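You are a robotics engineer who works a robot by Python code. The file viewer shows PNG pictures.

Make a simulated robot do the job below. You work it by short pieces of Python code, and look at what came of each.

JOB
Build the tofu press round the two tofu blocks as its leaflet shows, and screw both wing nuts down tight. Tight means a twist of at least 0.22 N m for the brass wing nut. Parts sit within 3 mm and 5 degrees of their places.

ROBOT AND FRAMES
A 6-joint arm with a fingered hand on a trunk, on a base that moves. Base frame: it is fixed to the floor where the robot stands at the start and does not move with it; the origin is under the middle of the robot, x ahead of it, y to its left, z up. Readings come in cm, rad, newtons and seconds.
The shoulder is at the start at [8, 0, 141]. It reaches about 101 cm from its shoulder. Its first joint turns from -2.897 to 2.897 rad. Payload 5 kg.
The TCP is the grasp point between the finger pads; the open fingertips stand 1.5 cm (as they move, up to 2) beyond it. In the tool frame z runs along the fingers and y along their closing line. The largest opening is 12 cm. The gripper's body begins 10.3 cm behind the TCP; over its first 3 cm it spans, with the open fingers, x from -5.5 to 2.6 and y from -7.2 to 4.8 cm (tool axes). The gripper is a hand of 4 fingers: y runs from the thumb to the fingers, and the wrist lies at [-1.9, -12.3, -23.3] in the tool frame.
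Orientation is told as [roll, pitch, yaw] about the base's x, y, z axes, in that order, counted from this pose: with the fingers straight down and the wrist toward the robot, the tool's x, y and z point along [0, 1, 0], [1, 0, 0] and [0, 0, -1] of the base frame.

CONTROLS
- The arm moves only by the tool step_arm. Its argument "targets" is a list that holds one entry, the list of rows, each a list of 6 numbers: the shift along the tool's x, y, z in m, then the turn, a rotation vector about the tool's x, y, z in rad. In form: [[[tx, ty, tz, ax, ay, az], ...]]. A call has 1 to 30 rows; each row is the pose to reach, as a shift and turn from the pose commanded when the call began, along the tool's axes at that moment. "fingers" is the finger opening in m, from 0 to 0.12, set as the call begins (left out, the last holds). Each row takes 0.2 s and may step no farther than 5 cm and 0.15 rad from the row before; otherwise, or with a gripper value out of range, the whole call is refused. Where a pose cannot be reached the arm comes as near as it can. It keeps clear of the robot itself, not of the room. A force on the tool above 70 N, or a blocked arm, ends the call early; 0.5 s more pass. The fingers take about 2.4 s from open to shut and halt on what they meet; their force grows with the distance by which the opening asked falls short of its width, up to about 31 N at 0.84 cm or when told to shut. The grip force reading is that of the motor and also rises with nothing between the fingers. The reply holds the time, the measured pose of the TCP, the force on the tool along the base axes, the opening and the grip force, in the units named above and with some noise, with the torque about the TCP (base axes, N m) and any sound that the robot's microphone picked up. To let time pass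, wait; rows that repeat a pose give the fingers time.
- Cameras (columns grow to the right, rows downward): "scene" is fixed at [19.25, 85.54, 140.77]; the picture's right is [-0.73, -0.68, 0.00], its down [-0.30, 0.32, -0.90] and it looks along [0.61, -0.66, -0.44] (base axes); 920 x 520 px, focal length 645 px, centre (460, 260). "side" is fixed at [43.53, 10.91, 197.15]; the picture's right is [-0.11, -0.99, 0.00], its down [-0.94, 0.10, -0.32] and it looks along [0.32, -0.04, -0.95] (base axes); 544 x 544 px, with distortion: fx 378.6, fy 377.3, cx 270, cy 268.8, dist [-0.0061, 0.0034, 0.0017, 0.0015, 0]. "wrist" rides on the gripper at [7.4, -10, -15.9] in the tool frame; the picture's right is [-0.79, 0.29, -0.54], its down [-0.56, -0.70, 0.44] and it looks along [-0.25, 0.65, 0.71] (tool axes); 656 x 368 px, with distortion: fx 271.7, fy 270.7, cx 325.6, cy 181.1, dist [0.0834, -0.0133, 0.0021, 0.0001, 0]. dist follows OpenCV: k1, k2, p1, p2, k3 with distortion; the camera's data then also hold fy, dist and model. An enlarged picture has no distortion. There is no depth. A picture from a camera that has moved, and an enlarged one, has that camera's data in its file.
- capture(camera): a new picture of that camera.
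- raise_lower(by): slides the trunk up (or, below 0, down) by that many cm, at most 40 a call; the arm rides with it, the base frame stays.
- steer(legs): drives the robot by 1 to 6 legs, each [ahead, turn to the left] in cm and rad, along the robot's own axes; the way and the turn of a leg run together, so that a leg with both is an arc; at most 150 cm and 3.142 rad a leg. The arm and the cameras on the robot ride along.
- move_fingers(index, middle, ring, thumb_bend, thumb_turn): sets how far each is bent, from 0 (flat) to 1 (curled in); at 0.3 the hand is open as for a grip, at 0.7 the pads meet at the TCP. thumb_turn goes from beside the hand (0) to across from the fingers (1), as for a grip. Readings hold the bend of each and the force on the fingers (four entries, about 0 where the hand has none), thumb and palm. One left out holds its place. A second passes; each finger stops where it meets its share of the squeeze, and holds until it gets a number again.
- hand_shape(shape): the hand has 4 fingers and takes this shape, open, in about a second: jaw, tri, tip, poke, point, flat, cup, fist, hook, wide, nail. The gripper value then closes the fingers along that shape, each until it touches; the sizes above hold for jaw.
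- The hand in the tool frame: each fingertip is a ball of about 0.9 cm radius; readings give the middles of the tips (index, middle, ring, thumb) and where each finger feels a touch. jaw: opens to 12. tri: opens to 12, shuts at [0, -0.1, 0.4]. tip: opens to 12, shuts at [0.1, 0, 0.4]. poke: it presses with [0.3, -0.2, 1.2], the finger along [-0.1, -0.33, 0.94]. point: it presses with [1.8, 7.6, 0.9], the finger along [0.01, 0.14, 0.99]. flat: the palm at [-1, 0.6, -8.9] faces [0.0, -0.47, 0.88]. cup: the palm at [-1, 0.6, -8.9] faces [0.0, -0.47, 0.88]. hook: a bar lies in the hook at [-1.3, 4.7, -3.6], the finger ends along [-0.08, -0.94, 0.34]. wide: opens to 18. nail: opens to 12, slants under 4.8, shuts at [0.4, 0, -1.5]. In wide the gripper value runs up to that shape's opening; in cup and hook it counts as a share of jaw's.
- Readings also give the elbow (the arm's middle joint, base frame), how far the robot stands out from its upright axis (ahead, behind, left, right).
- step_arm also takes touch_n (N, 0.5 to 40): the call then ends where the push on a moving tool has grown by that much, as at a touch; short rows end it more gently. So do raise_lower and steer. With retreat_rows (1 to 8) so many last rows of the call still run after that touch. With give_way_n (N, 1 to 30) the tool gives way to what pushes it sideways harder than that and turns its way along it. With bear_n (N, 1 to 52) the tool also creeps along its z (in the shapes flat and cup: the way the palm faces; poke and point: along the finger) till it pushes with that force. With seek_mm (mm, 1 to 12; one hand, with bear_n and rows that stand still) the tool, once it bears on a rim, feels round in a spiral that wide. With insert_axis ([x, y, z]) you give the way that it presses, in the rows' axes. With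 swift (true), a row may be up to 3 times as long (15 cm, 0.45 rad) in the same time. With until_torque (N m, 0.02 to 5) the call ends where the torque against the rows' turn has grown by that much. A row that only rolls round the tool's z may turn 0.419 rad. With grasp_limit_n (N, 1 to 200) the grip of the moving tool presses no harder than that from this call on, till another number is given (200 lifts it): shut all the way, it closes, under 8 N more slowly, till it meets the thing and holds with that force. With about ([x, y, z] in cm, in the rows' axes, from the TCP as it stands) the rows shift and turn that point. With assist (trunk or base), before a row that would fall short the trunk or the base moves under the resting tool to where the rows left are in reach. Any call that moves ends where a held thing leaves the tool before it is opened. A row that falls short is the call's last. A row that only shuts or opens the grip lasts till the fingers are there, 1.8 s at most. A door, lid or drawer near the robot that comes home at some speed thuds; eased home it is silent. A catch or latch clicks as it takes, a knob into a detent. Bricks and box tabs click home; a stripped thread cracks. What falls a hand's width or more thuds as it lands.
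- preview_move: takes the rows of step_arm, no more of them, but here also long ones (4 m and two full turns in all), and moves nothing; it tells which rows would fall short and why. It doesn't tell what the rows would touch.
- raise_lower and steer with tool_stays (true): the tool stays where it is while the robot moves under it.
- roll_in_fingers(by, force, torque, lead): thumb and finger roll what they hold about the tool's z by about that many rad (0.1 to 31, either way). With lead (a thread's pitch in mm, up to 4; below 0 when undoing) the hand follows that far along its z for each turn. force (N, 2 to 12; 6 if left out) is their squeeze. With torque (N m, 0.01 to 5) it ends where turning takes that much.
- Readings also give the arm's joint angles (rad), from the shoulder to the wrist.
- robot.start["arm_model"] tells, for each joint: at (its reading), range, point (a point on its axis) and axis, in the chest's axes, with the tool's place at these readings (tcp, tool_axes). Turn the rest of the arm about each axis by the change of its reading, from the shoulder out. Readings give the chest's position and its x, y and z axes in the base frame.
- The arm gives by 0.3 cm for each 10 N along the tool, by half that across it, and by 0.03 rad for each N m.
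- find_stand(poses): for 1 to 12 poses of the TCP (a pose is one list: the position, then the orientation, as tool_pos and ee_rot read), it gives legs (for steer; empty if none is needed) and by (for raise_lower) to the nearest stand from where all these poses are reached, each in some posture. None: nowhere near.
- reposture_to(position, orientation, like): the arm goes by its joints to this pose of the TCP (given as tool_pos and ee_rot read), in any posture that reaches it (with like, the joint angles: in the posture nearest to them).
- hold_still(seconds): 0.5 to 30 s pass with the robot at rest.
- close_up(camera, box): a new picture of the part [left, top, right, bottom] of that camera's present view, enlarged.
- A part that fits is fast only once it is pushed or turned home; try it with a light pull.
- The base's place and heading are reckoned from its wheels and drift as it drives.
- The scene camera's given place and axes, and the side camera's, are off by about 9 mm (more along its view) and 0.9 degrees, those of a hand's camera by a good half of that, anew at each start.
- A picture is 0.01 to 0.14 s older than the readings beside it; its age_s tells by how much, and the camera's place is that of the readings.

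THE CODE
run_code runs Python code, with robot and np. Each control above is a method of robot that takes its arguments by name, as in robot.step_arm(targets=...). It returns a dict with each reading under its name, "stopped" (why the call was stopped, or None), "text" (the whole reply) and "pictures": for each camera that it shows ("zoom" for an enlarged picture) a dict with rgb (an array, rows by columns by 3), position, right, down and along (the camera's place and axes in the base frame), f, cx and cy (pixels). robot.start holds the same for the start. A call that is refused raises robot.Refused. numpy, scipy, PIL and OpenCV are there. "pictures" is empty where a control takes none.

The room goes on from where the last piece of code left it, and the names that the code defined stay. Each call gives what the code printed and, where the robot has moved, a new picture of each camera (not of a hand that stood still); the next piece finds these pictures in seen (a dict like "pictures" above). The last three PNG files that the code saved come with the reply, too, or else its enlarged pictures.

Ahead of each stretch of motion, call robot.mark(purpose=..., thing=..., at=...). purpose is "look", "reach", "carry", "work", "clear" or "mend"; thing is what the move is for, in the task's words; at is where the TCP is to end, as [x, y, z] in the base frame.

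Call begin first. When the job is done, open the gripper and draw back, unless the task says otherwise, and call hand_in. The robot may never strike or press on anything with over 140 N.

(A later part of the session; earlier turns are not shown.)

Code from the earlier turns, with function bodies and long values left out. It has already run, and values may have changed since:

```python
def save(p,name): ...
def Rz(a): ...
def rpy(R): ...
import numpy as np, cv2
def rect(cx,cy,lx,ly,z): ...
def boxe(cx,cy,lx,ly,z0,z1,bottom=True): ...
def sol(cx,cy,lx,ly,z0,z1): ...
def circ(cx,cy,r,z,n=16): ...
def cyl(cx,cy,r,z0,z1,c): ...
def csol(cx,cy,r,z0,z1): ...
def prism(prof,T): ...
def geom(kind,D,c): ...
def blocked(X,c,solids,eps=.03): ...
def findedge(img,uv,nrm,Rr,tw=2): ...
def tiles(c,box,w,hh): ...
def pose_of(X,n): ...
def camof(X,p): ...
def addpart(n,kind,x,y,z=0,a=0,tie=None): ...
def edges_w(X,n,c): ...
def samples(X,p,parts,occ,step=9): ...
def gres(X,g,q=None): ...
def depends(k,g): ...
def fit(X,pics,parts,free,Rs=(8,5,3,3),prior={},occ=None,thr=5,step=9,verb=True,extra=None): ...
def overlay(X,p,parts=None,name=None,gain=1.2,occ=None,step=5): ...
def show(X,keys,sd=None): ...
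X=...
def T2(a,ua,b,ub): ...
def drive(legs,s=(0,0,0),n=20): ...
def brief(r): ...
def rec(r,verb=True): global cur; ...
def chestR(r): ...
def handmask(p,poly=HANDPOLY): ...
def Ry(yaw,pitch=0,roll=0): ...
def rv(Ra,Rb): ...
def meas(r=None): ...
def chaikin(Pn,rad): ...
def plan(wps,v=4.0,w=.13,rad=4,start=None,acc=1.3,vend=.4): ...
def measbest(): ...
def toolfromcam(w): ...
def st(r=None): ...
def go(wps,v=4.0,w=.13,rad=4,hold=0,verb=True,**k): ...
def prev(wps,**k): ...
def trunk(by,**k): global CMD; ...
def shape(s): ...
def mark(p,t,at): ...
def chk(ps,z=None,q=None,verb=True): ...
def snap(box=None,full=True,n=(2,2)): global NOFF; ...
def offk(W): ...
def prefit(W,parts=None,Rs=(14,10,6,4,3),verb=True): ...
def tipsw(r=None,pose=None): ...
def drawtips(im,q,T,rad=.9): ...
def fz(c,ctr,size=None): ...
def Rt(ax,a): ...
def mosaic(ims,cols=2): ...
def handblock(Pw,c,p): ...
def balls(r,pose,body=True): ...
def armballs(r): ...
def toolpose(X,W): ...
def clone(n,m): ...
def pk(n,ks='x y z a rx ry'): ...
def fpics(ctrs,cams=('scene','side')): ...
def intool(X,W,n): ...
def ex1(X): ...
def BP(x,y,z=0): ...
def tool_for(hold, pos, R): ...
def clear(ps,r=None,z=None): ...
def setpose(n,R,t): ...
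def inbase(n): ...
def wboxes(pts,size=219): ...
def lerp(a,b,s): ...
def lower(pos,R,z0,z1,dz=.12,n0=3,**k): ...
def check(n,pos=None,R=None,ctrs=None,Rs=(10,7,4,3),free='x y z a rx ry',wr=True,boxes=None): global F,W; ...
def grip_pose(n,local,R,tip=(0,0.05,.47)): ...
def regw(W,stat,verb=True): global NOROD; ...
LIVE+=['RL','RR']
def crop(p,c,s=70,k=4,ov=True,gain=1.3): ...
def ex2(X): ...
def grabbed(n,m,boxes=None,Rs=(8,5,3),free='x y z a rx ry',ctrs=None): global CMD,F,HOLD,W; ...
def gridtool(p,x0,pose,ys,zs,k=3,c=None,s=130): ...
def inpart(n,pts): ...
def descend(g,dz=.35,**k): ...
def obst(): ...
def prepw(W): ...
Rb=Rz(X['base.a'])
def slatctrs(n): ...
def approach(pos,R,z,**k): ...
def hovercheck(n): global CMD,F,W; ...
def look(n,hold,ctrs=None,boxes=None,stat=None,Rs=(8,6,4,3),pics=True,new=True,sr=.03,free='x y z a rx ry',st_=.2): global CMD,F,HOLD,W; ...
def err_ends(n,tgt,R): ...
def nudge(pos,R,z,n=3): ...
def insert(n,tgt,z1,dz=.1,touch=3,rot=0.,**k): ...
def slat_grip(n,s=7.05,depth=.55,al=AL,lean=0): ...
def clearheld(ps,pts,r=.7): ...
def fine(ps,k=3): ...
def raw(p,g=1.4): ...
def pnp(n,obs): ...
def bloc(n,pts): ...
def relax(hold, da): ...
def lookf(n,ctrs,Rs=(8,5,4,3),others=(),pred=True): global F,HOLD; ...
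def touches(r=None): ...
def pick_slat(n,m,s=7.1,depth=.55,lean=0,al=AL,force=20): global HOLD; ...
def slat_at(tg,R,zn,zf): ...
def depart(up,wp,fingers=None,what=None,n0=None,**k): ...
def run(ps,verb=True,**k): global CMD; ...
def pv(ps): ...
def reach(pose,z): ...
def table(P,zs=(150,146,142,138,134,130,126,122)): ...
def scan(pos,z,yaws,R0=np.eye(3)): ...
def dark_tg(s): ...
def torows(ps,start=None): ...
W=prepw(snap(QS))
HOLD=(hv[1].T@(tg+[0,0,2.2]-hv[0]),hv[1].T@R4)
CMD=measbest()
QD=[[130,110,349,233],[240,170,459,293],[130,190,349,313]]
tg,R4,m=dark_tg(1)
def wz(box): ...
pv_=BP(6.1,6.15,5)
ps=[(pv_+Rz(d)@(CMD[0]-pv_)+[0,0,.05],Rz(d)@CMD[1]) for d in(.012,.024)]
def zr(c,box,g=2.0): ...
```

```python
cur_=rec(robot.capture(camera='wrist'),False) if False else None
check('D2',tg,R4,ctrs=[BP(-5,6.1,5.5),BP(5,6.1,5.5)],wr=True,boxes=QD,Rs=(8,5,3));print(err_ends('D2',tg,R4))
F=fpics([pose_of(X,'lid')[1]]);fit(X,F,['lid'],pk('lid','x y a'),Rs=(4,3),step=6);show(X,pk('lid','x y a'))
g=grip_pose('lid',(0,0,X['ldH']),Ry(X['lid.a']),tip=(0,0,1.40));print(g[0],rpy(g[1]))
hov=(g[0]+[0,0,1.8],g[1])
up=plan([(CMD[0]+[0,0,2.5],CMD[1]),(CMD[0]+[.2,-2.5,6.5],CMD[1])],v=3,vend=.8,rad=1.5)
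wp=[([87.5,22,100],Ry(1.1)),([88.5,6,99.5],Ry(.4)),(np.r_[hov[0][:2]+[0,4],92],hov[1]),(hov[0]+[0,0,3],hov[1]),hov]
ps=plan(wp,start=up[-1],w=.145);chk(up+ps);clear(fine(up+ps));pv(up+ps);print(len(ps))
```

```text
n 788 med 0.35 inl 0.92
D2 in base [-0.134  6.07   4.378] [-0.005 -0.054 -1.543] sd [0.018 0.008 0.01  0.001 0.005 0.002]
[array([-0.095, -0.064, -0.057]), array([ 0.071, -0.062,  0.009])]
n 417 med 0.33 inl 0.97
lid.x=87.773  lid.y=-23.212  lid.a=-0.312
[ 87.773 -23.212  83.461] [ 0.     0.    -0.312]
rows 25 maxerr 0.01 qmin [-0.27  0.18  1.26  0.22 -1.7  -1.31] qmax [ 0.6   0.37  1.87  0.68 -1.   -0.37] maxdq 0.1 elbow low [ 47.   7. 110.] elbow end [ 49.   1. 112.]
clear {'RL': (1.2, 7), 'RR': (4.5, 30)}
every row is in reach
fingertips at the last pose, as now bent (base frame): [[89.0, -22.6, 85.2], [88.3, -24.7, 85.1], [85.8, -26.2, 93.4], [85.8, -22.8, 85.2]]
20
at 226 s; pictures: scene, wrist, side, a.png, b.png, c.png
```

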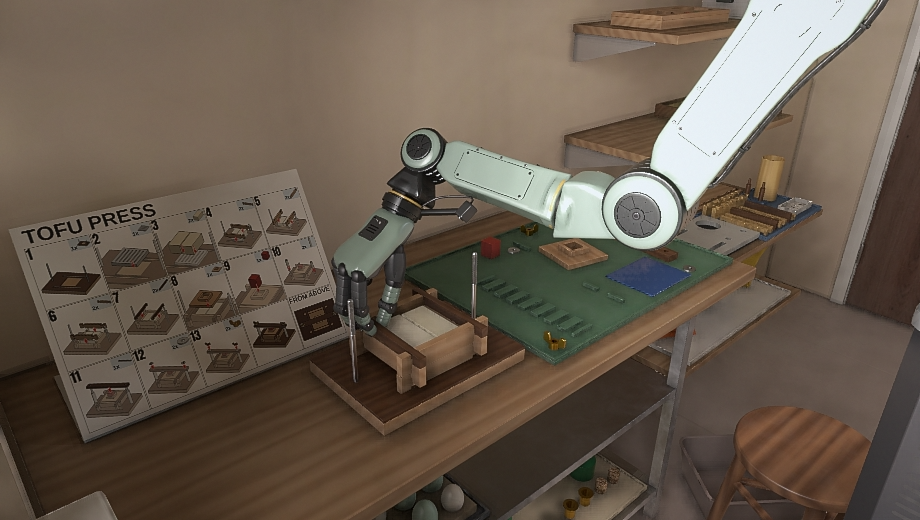

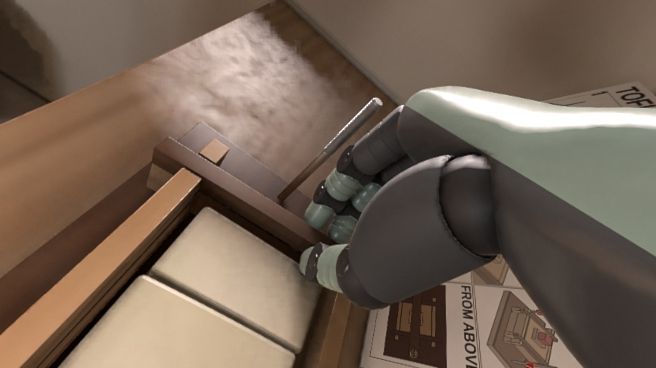

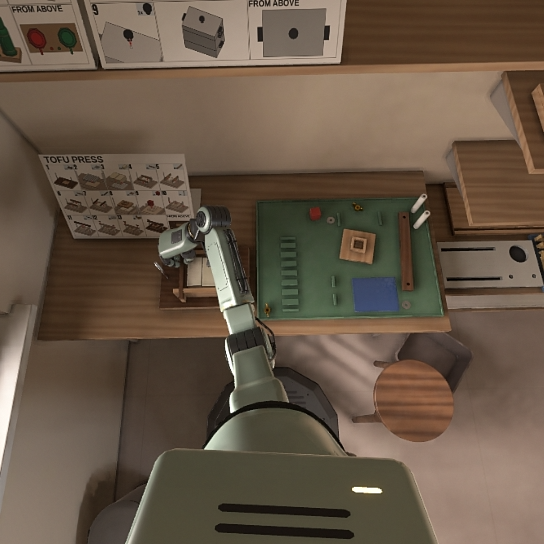

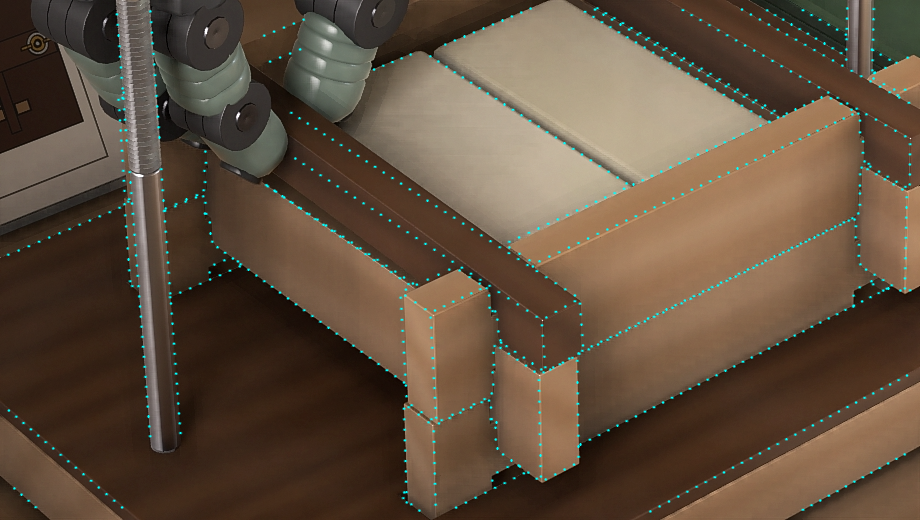

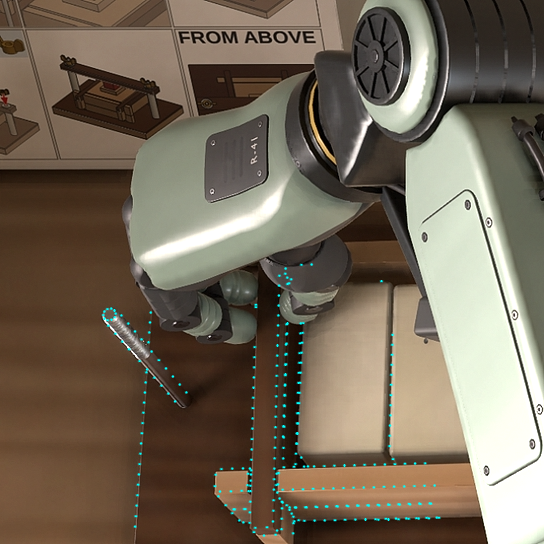

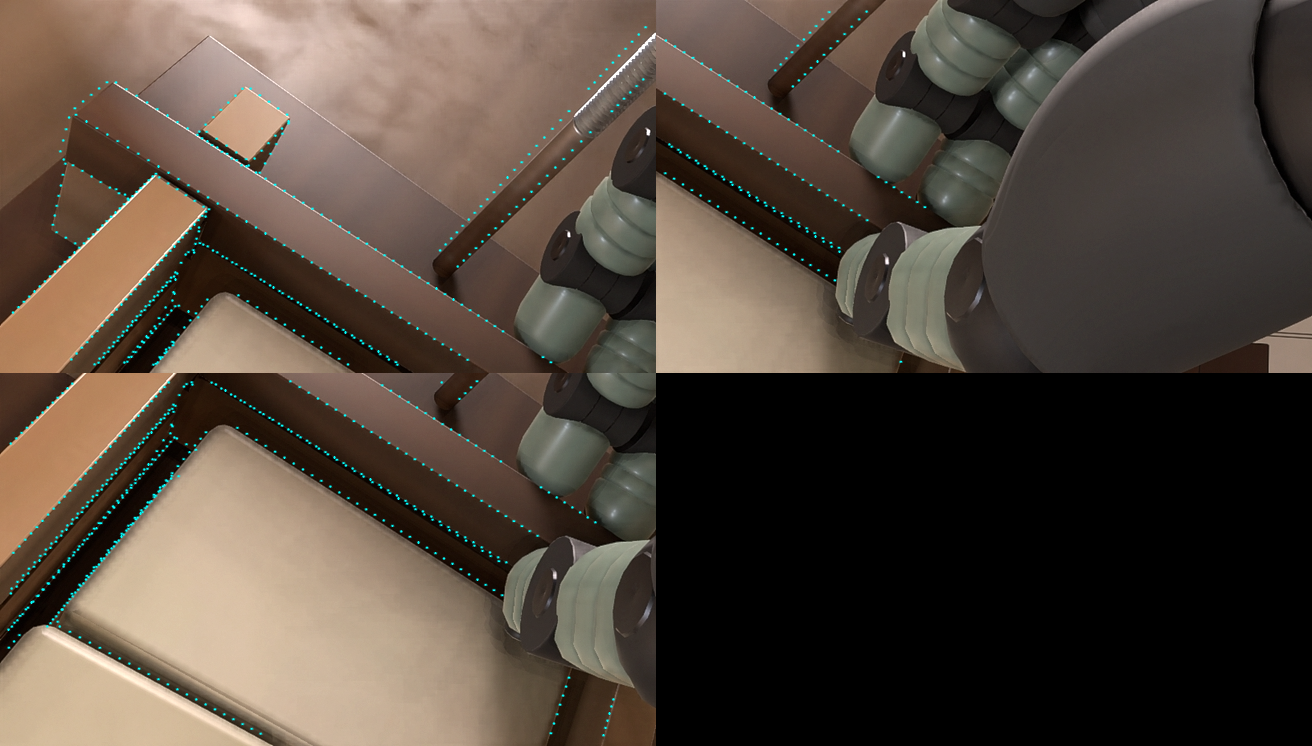

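```python
run([CMD],fingers=.019)
check('D2',tg,R4,ctrs=[BP(-5,6.1,5.5),BP(5,6.1,5.5)],wr=False,Rs=(8,5,3));print(err_ends('D2',tg,R4))
```

```text
stop None t 226.5 pos [86.44, 33.31, 89.39] rot [-0.006, -0.039, 1.514] F [-0.4, -0.6, -0.6] M [0.04, -0.01, -0.01] w 1.83 grip 0.2 [0.1, 0.0, 0.0, 0.1, 0.0, 0.0] 
  tips [[1.17, 1.85, 0.37], [-1.16, 1.82, 0.56], [-3.28, -0.79, -6.77], [0.01, -2.09, 0.35]] q [-0.269, 0.353, 0.0, 1.333, 0.663, -1.517, -1.326] trunk 148.99 ['mean force: [0.15, 0.3, 0.07]', "joints allow a turn about the tool's z of: [4.014, -1.396]"]
n 544 med 0.32 inl 0.92
D2 in base [-0.119  6.111  4.373] [-0.002  0.048 -1.552] sd [0.027 0.016 0.013 0.002 0.009 0.003]
[array([-0.074, -0.047, -0.042]), array([-0.031, -0.047, -0.018])]
at 226 s; pictures: scene, wrist, side, a.png, b.png
```

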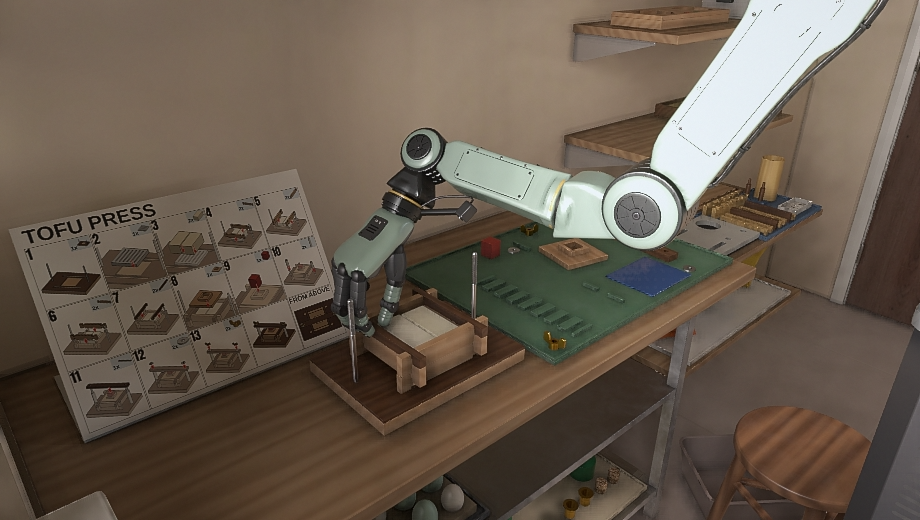

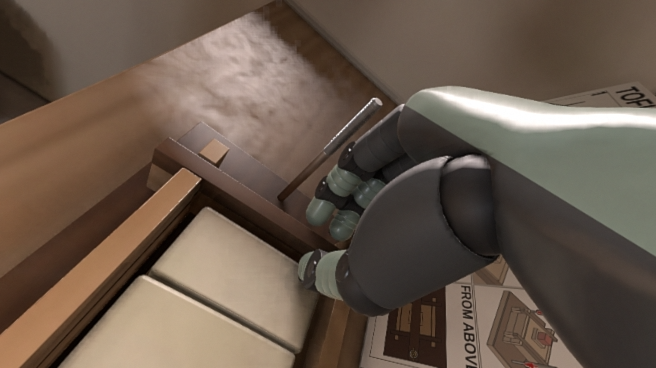

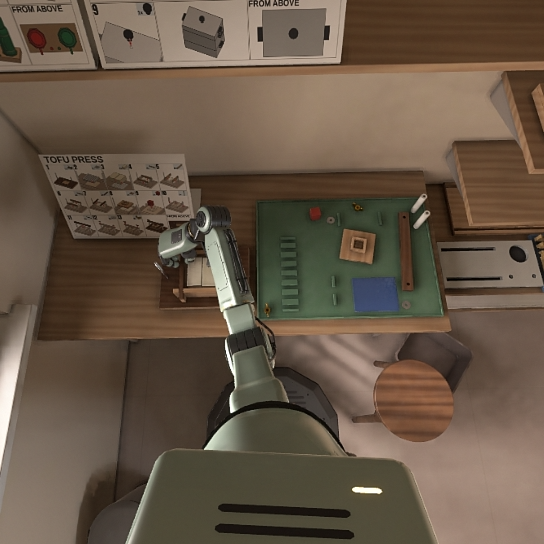

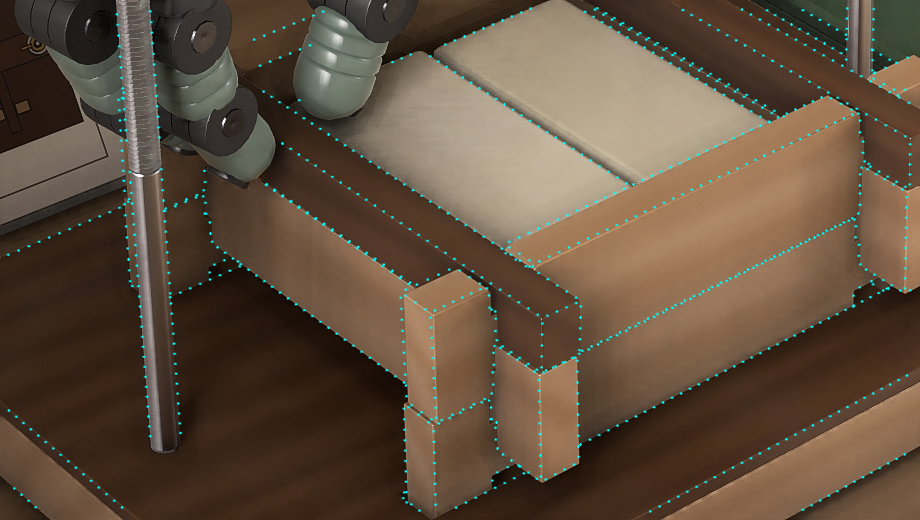

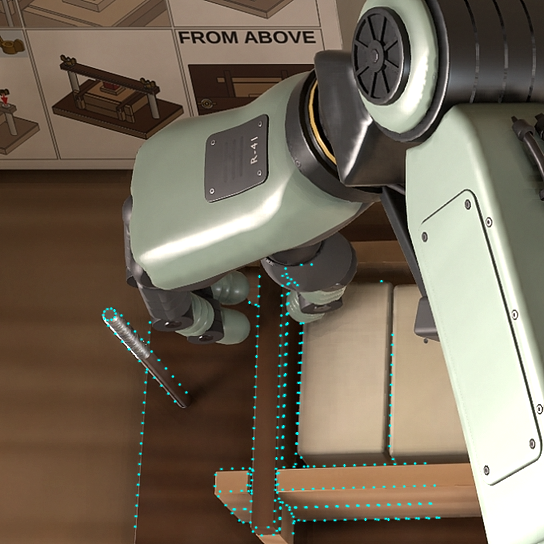

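```python
run(up,verb=False)
mark('reach','lid',g[0])
run(ps,fingers=.06)
QL=[[200,150,419,273],[200,245,419,368],[380,245,599,368]]
def hoverc(n,boxes,ctr=None,free='x y a'):
    global W,CMD,F
    W=prepw(snap(boxes));F=fpics([pose_of(X,n)[1]+[0,0,2] if ctr is None else ctr]);regw(W,[m for m in LIVE if m!='tray'])
    t0=pose_of(X,n)[1];a0=X[n+'.a'];fit(X,W[1:]+F,[n],pk(n,free),Rs=(6,4,3),step=6);print('part moved',pose_of(X,n)[1]-t0,X[n+'.a']-a0)
    tp=toolpose(X,W);print('tool',tp[0],rpy(tp[1]),'cmd',CMD[0],rpy(CMD[1]));CMD=tp;print(inpart(n,tipsw(pose=CMD)))
    save(overlay(X,F[0],step=10,gain=1.4),'a.png');save(mosaic([overlay(X,p,step=10) for p in W[1:]]),'c.png')
hoverc('lid',QL)
F2=fpics([BP(0,4,5),BP(0,-4,5)])
for n in ['C1','C2','D1','D2','T1','T2']:
    fit(X,F2,[n],pk(n),Rs=(4,3),prior={x:(X[x],.1 if i<3 else .02) for i,x in enumerate(pk(n))},step=6,verb=False);print(n,*inbase(n))
save(overlay(X,F2[0],step=10,gain=1.4),'b.png')
```

```text
stop None t 232.5 pos [87.29, -23.31, 85.55] rot [-0.008, -0.004, -0.319] F [0.4, 0.7, 0.0] M [-0.02, 0.02, -0.02] w 5.71 grip 0.1 [0.0, 0.1, 0.0, 0.0, 0.1, 0.0] 
  tips [[1.18, 3.88, 0.51], [-1.25, 3.87, 0.46], [-3.33, -0.87, -6.58], [-0.02, -3.95, 0.42]] q [0.599, 0.316, 0.0, 1.285, 0.264, -1.0, -0.456] trunk 148.99 ["joints allow a turn about the tool's z of: [1.92, -1.047]"]
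n 740 med 0.32 inl 0.96
o62.0=-0.062  o62.1=-0.126  o62.2=-0.060  o62.3=0.002  o62.4=-0.000  o62.5=0.000
n 896 med 0.44 inl 0.94
part moved [ 0.003 -0.     0.   ] 0.00026969062600273874
tool [ 87.251 -23.372  85.459] [-0.004 -0.007 -0.321] cmd [ 87.773 -23.212  85.261] [ 0.     0.    -0.312]
[[ 3.443  0.827  3.988]
 [ 3.409 -1.602  4.047]
 [-1.398 -3.61  11.063]
 [-4.399 -0.297  4.03 ]]
C1 [6.089 0.019 2.786] [ 0.001 -0.02   0.011]
C2 [-6.226 -0.124  2.798] [0.003 0.019 0.013]
D1 [ 0.02  -6.161  4.375] [-0.002 -0.022 -1.555]
D2 [-0.114  6.127  4.384] [-0.     0.053 -1.551]
T1 [0.183 2.336 0.947] [ 0.005 -0.002  0.003]
T2 [-0.031 -2.37   0.959] [ 0.004 -0.003  0.01 ]
at 233 s; pictures: scene, wrist, side, a.png, c.png, b.png
```

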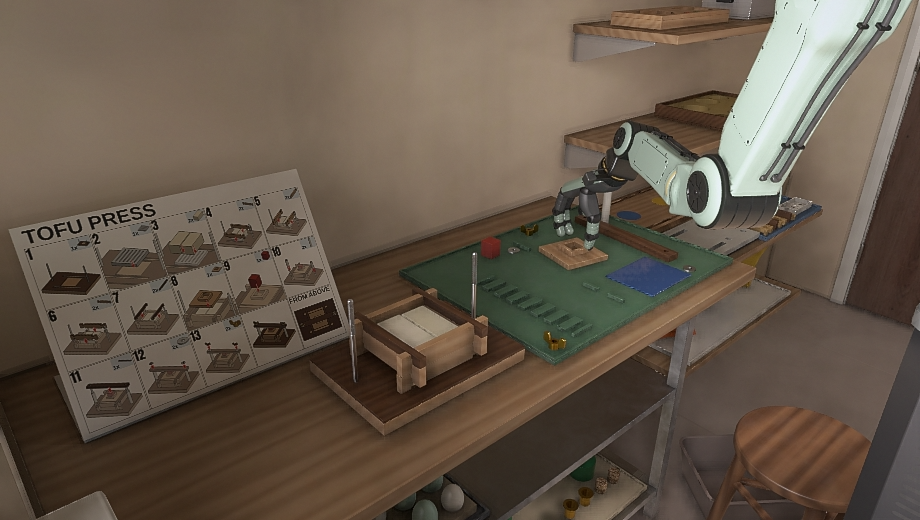

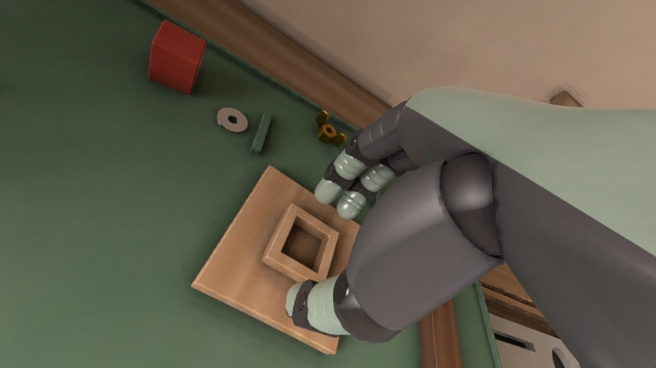

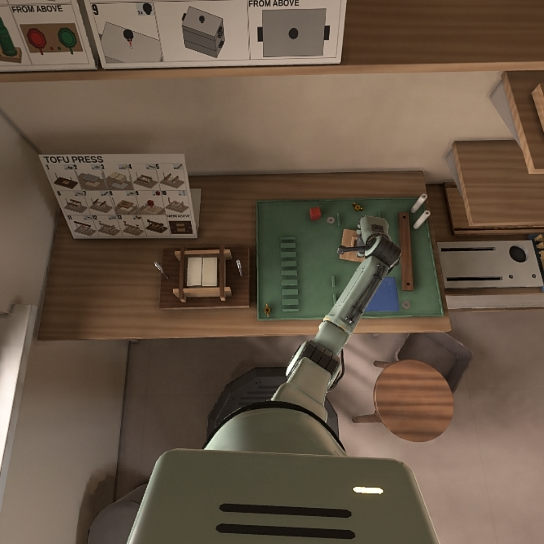

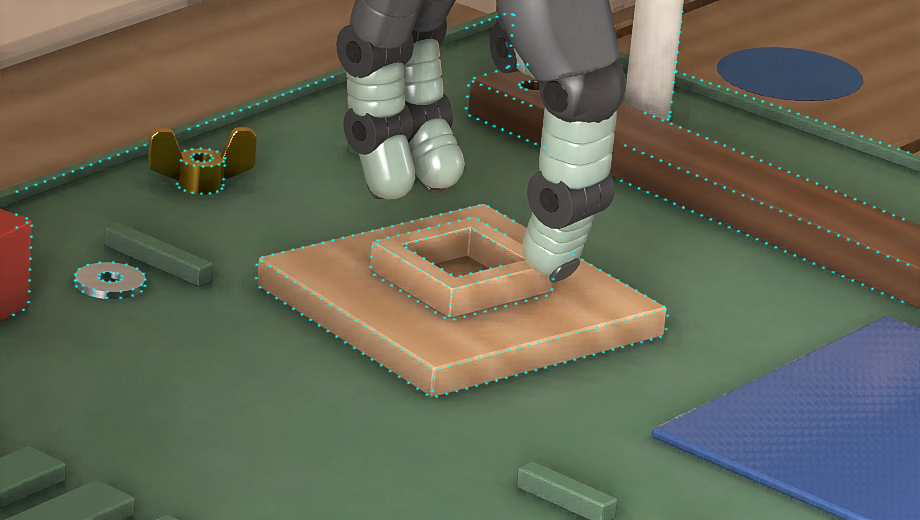

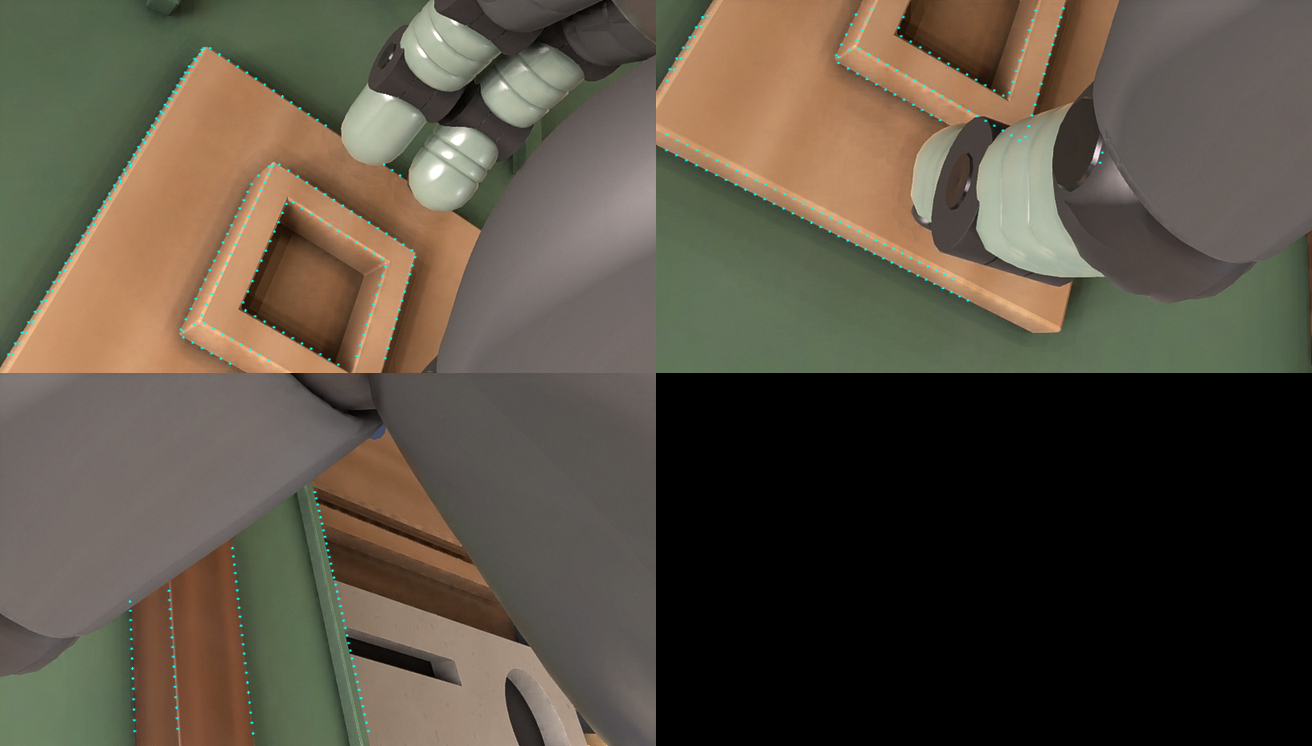

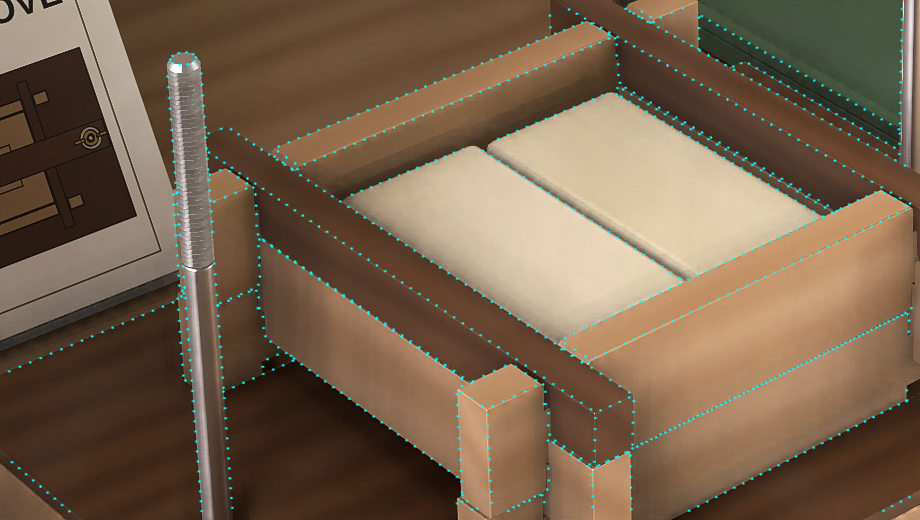

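```python
g=grip_pose('lid',(0,0,X['ldH']),Ry(X['lid.a']),tip=(0,0,1.40))
c0=CMD
ps=[(np.r_[lerp(c0,g,min(1,i/2))[0][:2],g[0][2]+d],lerp(c0,g,min(1,i/2))[1]) for i,d in zip(range(1,7),(1.55,1.05,.55,.25,.1,0))]
r=run(ps,touch_n=3)
run([CMD]*2,fingers=0,grasp_limit_n=16)
grabbed('lid','L',boxes=QL,ctrs=[pose_of(X,'lid')[1]+[0,0,2]],Rs=(8,6,4,3))
print('touch in lid',inpart('L',touches()@CMD[1].T+CMD[0]))
save(overlay(X,F[0],step=10,gain=1.4),'a.png');save(mosaic([overlay(X,p,step=10) for p in W[1:]]),'c.png')
```

```text
stop None t 234.1 pos [87.9, -23.11, 83.52] rot [-0.001, 0.001, -0.311] F [0.2, -1.3, -0.2] M [-0.03, -0.01, 0.02] w 5.71 grip 0.0 [0.0, 0.2, 0.0, 0.0, 0.0, 0.0] 
  tips [[1.18, 3.88, 0.51], [-1.25, 3.87, 0.46], [-3.33, -0.87, -6.58], [-0.02, -3.95, 0.42]] q [0.592, 0.339, 0.0, 1.197, 0.276, -0.946, -0.476] trunk 148.99 ["joints allow a turn about the tool's z of: [1.745, -1.047]"]
stop None t 235.2 pos [87.9, -23.1, 83.51] rot [-0.001, 0.001, -0.311] F [0.0, -0.9, -0.5] M [0.01, -0.01, 0.0] w 4.4 grip 16.0 [1.6, 1.1, 0.0, 0.0, 3.1, 0.0] 
  tips [[1.03, 2.88, 0.52], [-1.25, 2.95, 0.49], [-3.33, -0.87, -6.58], [0.05, -3.39, 0.38]] q [0.592, 0.339, 0.0, 1.197, 0.276, -0.946, -0.475] trunk 148.99 ['mean force: [-0.2, 0.14, 0.39]', 'touch: [[1.1, 2.22, 0.55], [-1.25, 2.17, 0.52], -, [-0.02, -2.7, 0.54]]', "joints allow a turn about the tool's z of: [1.745, -1.047]"]
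n 208 med 0.26 inl 0.98
o63.0=0.023  o63.1=-0.097  o63.2=0.144  o63.3=-0.000  o63.4=-0.000  o63.5=0.000
n 804 med 0.34 inl 0.92
moved [-0.086  0.034  0.006] 0.007 -0.001 0.001 tool [ 87.902 -23.144  83.513] [-0.002  0.003 -0.311] cmd [ 87.777 -23.212  83.461] [ 0.     0.    -0.311]
hold [-0.093 -0.182  2.526]
touch in lid [[ 2.415  1.178  1.969]
 [ 2.351 -1.172  1.999]
 [-2.512  0.089  1.993]]
at 235 s; pictures: scene, wrist, side, a.png, c.png
```

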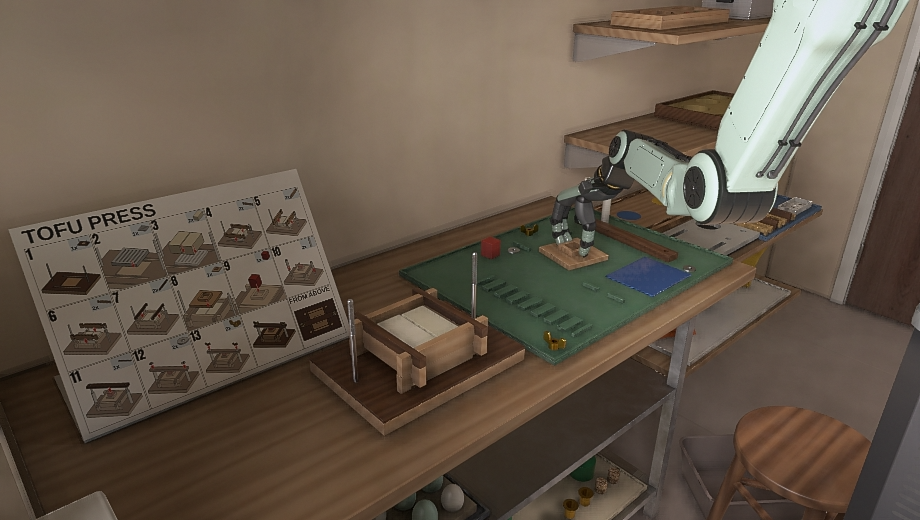

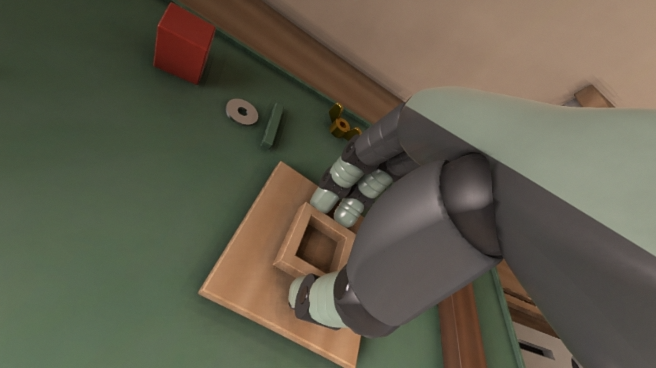

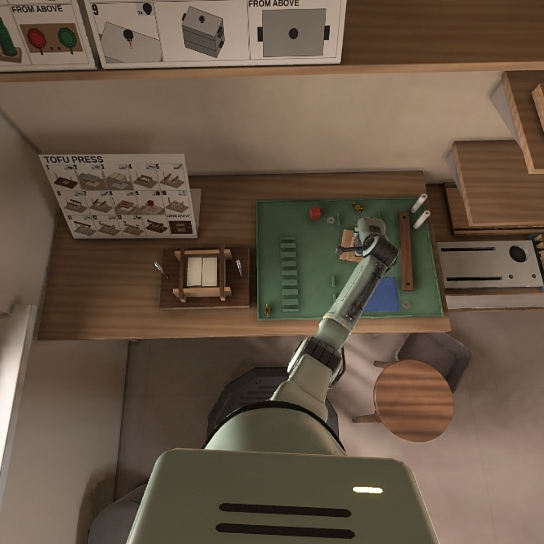

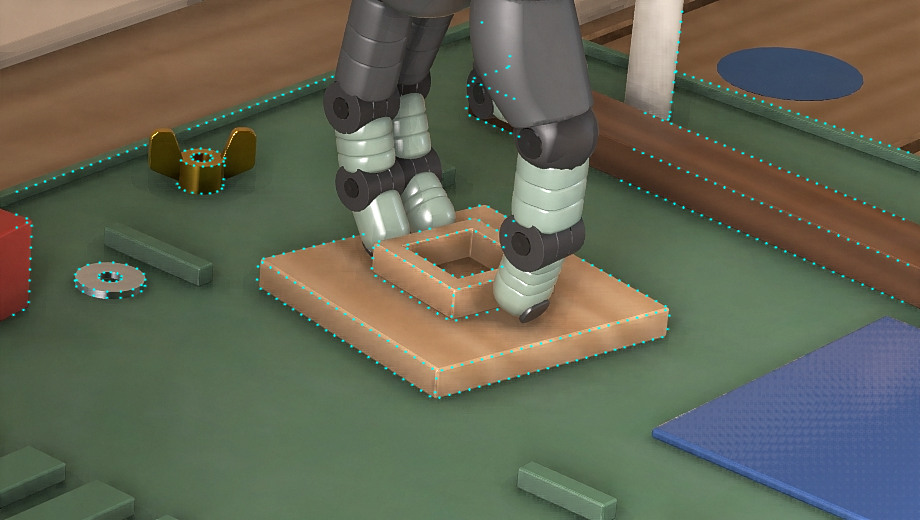

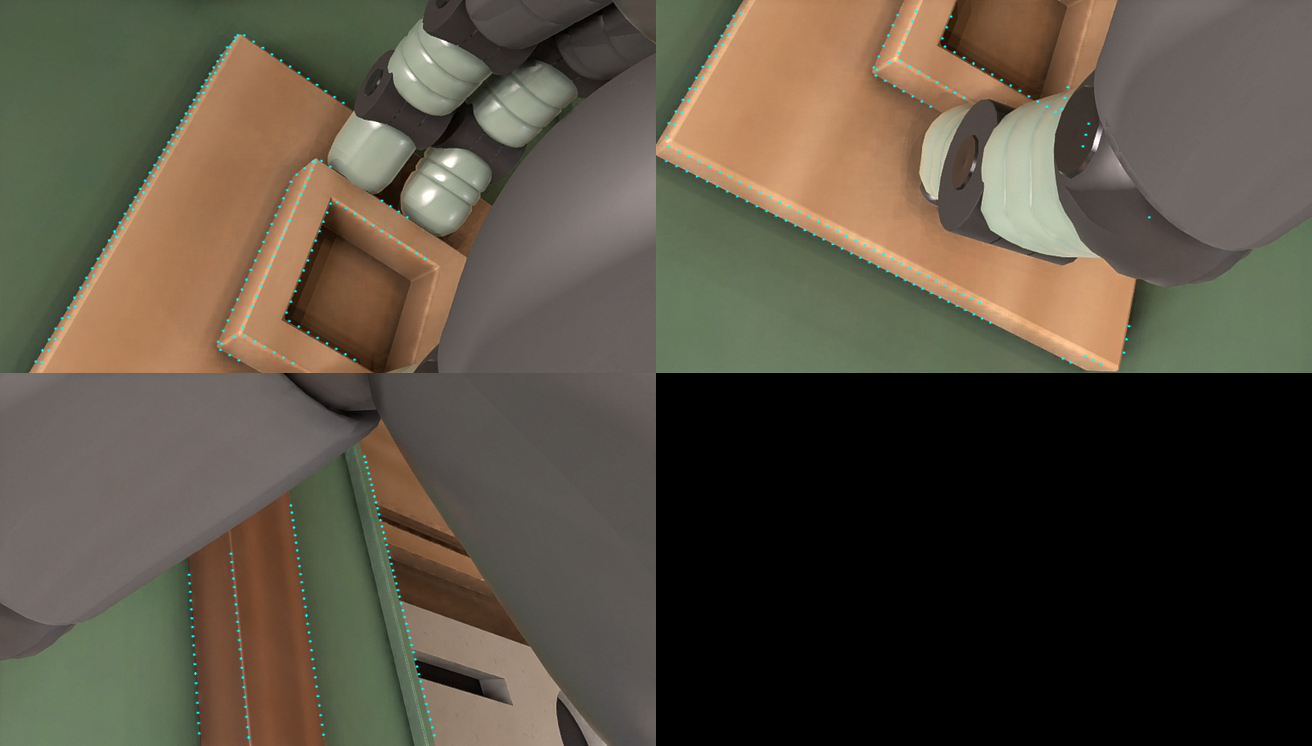

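```python
r=run([CMD],fingers=0)
ZL=4.95
tg=BP(-.06,-.02,ZL);RL_=Rb@Rz(.014)
hv=tool_for(HOLD,tg+[0,0,2.0],RL_);fin=tool_for(HOLD,tg,RL_);print(hv[0],rpy(hv[1]))
LP_=[[x,y,.5] for x in np.linspace(-4.8,4.8,7) for y in np.linspace(-4.8,4.8,7)]
wp=[(CMD[0]+[0,1,7],CMD[1]),([85,0,101.2],lerp(CMD,hv,.6)[1]),([83,22,101.5],hv[1]),(np.r_[hv[0][:2]+[0,-.3],99],hv[1]),(hv[0]+[0,0,3],hv[1]),hv]
ps=plan(wp,w=.145,rad=3);chk(ps);clear(fine(ps));clearheld(fine(ps),LP_,r=.8);pv(ps)
for p,R in ps: print(p.round(1),np.round(rpy(R),2))
```

```text
stop None t 235.8 pos [87.91, -23.12, 83.5] rot [-0.001, 0.001, -0.311] F [0.6, -1.1, 0.9] M [0.02, -0.08, 0.01] w 4.12 grip 15.8 [8.4, 8.0, 0.1, 0.0, 16.1, 0.0] 
  tips [[1.03, 2.88, 0.52], [-1.07, 2.88, 0.64], [-3.31, -0.71, -7.34], [0.05, -3.3, 0.31]] q [0.592, 0.339, 0.0, 1.197, 0.278, -0.944, -0.476] trunk 148.99 ['mean force: [-0.14, -0.09, 0.2]', 'touch: [[1.24, 2.27, 0.44], [-1.1, 2.27, 0.45], -, [0.03, -2.47, 0.37]]', "joints allow a turn about the tool's z of: [1.745, -1.047]"]
[82.996 27.629 92.379] [-0.     0.003 -0.087]
rows 20 maxerr 0.01 qmin [-0.52  0.01  1.24 -0.31 -1.56 -0.46] qmax [ 0.59  0.33  2.15  0.27 -0.98  0.49] maxdq 0.13 elbow low [ 40.  13. 108.] elbow end [ 40.  13. 108.]
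clear {'RR': (3.5, 30)}
held clear {'RR': 1.6, 'RL': 5.9}
every row is in reach
fingertips at the last pose, as now bent (base frame): [[85.8, 28.5, 92.0], [85.6, 26.3, 92.0], [81.9, 24.4, 99.8], [79.6, 27.9, 92.2]]
[ 87.9 -23.   84.7] [-0.    0.   -0.31]
[ 87.9 -22.6  87.2] [-0.    0.   -0.31]
[ 87.8 -21.2  90.6] [-0.   0.  -0.3]
[ 87.3 -17.9  92.6] [-0.    0.   -0.29]
[ 86.9 -14.3  94.3] [-0.    0.   -0.26]
[ 86.4 -10.8  96. ] [-0.    0.   -0.24]
[86.  -7.3 97.7] [-0.    0.   -0.22]
[85.5 -3.7 99.4] [-0.   0.  -0.2]
[ 85.   -0.1 100.8] [-0.    0.   -0.18]
[ 84.7   3.8 101.3] [-0.    0.   -0.16]
[ 84.3   7.7 101.3] [-0.    0.   -0.15]
[ 83.9  11.6 101.4] [-0.    0.   -0.13]
[ 83.6  15.6 101.4] [-0.    0.   -0.11]
[ 83.2  19.5 101.5] [-0.   0.  -0.1]
[ 83.   23.4 100.8] [-0.    0.   -0.09]
[83.  26.5 99. ] [-0.    0.   -0.09]
[83.  27.5 96.5] [-0.    0.   -0.09]
[83.  27.6 94.3] [-0.    0.   -0.09]
[83.  27.6 93. ] [-0.    0.   -0.09]
[83.  27.6 92.4] [-0.    0.   -0.09]
at 236 s; pictures: scene, wrist, side
```

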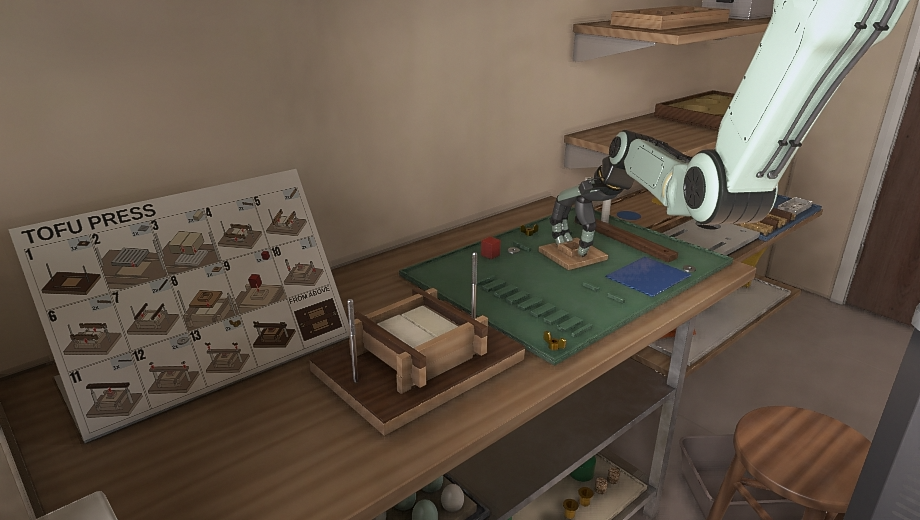

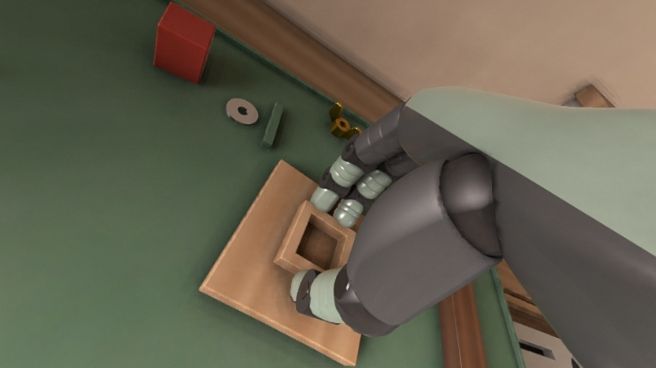

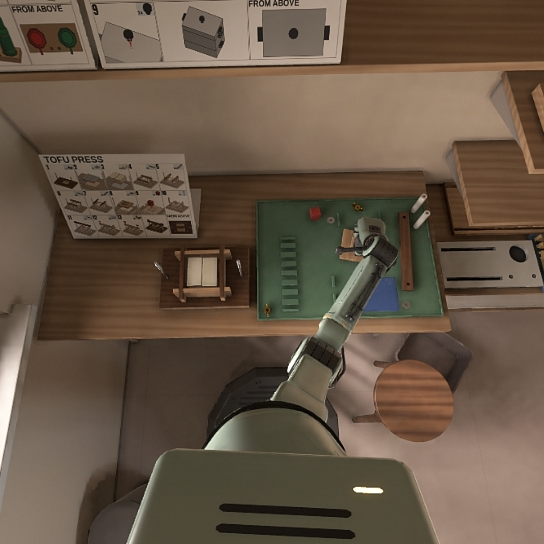

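```python
mark('carry','lid',fin[0])
run([(CMD[0]+[0,0,d],CMD[1]) for d in(.3,1,2)])
look('L',HOLD,boxes=QL,ctrs=[pose_of(X,'L')[1]+[0,0,4]],Rs=(12,8,6,4,3),sr=.06)
print('touch in lid',inpart('L',touches()@CMD[1].T+CMD[0]))
```

```text
stop None t 236.9 pos [87.85, -23.03, 85.52] rot [-0.001, 0.001, -0.311] F [0.1, -0.8, -1.3] M [-0.01, -0.01, 0.0] w 4.11 grip 16.3 [7.7, 8.0, 0.1, 0.0, 16.2, 0.0] 
  tips [[1.03, 2.88, 0.52], [-1.07, 2.88, 0.64], [-3.32, -0.6, -7.66], [0.05, -3.3, 0.31]] q [0.592, 0.33, 0.0, 1.269, 0.265, -1.007, -0.456] trunk 148.99 ['touch: [[1.06, 2.14, 0.41], [-1.1, 2.32, 0.55], -, [0.0, -2.64, 0.32]]', "joints allow a turn about the tool's z of: [1.92, -1.047]"]
n 1261 med 0.32 inl 0.9
o64.0=0.043  o64.1=-0.046  o64.2=0.014  o64.3=0.001  o64.4=-0.001  o64.5=-0.000
tool [ 87.734 -23.027  85.529] [ 0.     0.002 -0.312] cmd [ 87.902 -23.144  85.513] [-0.002  0.003 -0.311]
hold shift [0.038 0.126 0.002] [-0.003  0.009 -0.003]
first [  9.534 -49.968   0.084] [-0.002  0.012 -0.214]
in base [  9.55  -49.949   0.097] [-0.002  0.009 -0.214] sd [0.024 0.028 0.018 0.002 0.003 0.002]
fixed only: d [ 0.026 -0.019 -0.002] 0.0016 sd [0.03  0.033 0.021 0.005 0.003 0.003]
touch in lid [[ 2.186  1.102  2.135]
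 [ 2.36  -1.059  1.991]
 [-2.598  0.058  2.192]]
at 237 s; pictures: scene, wrist, side, a.png, c.png
```

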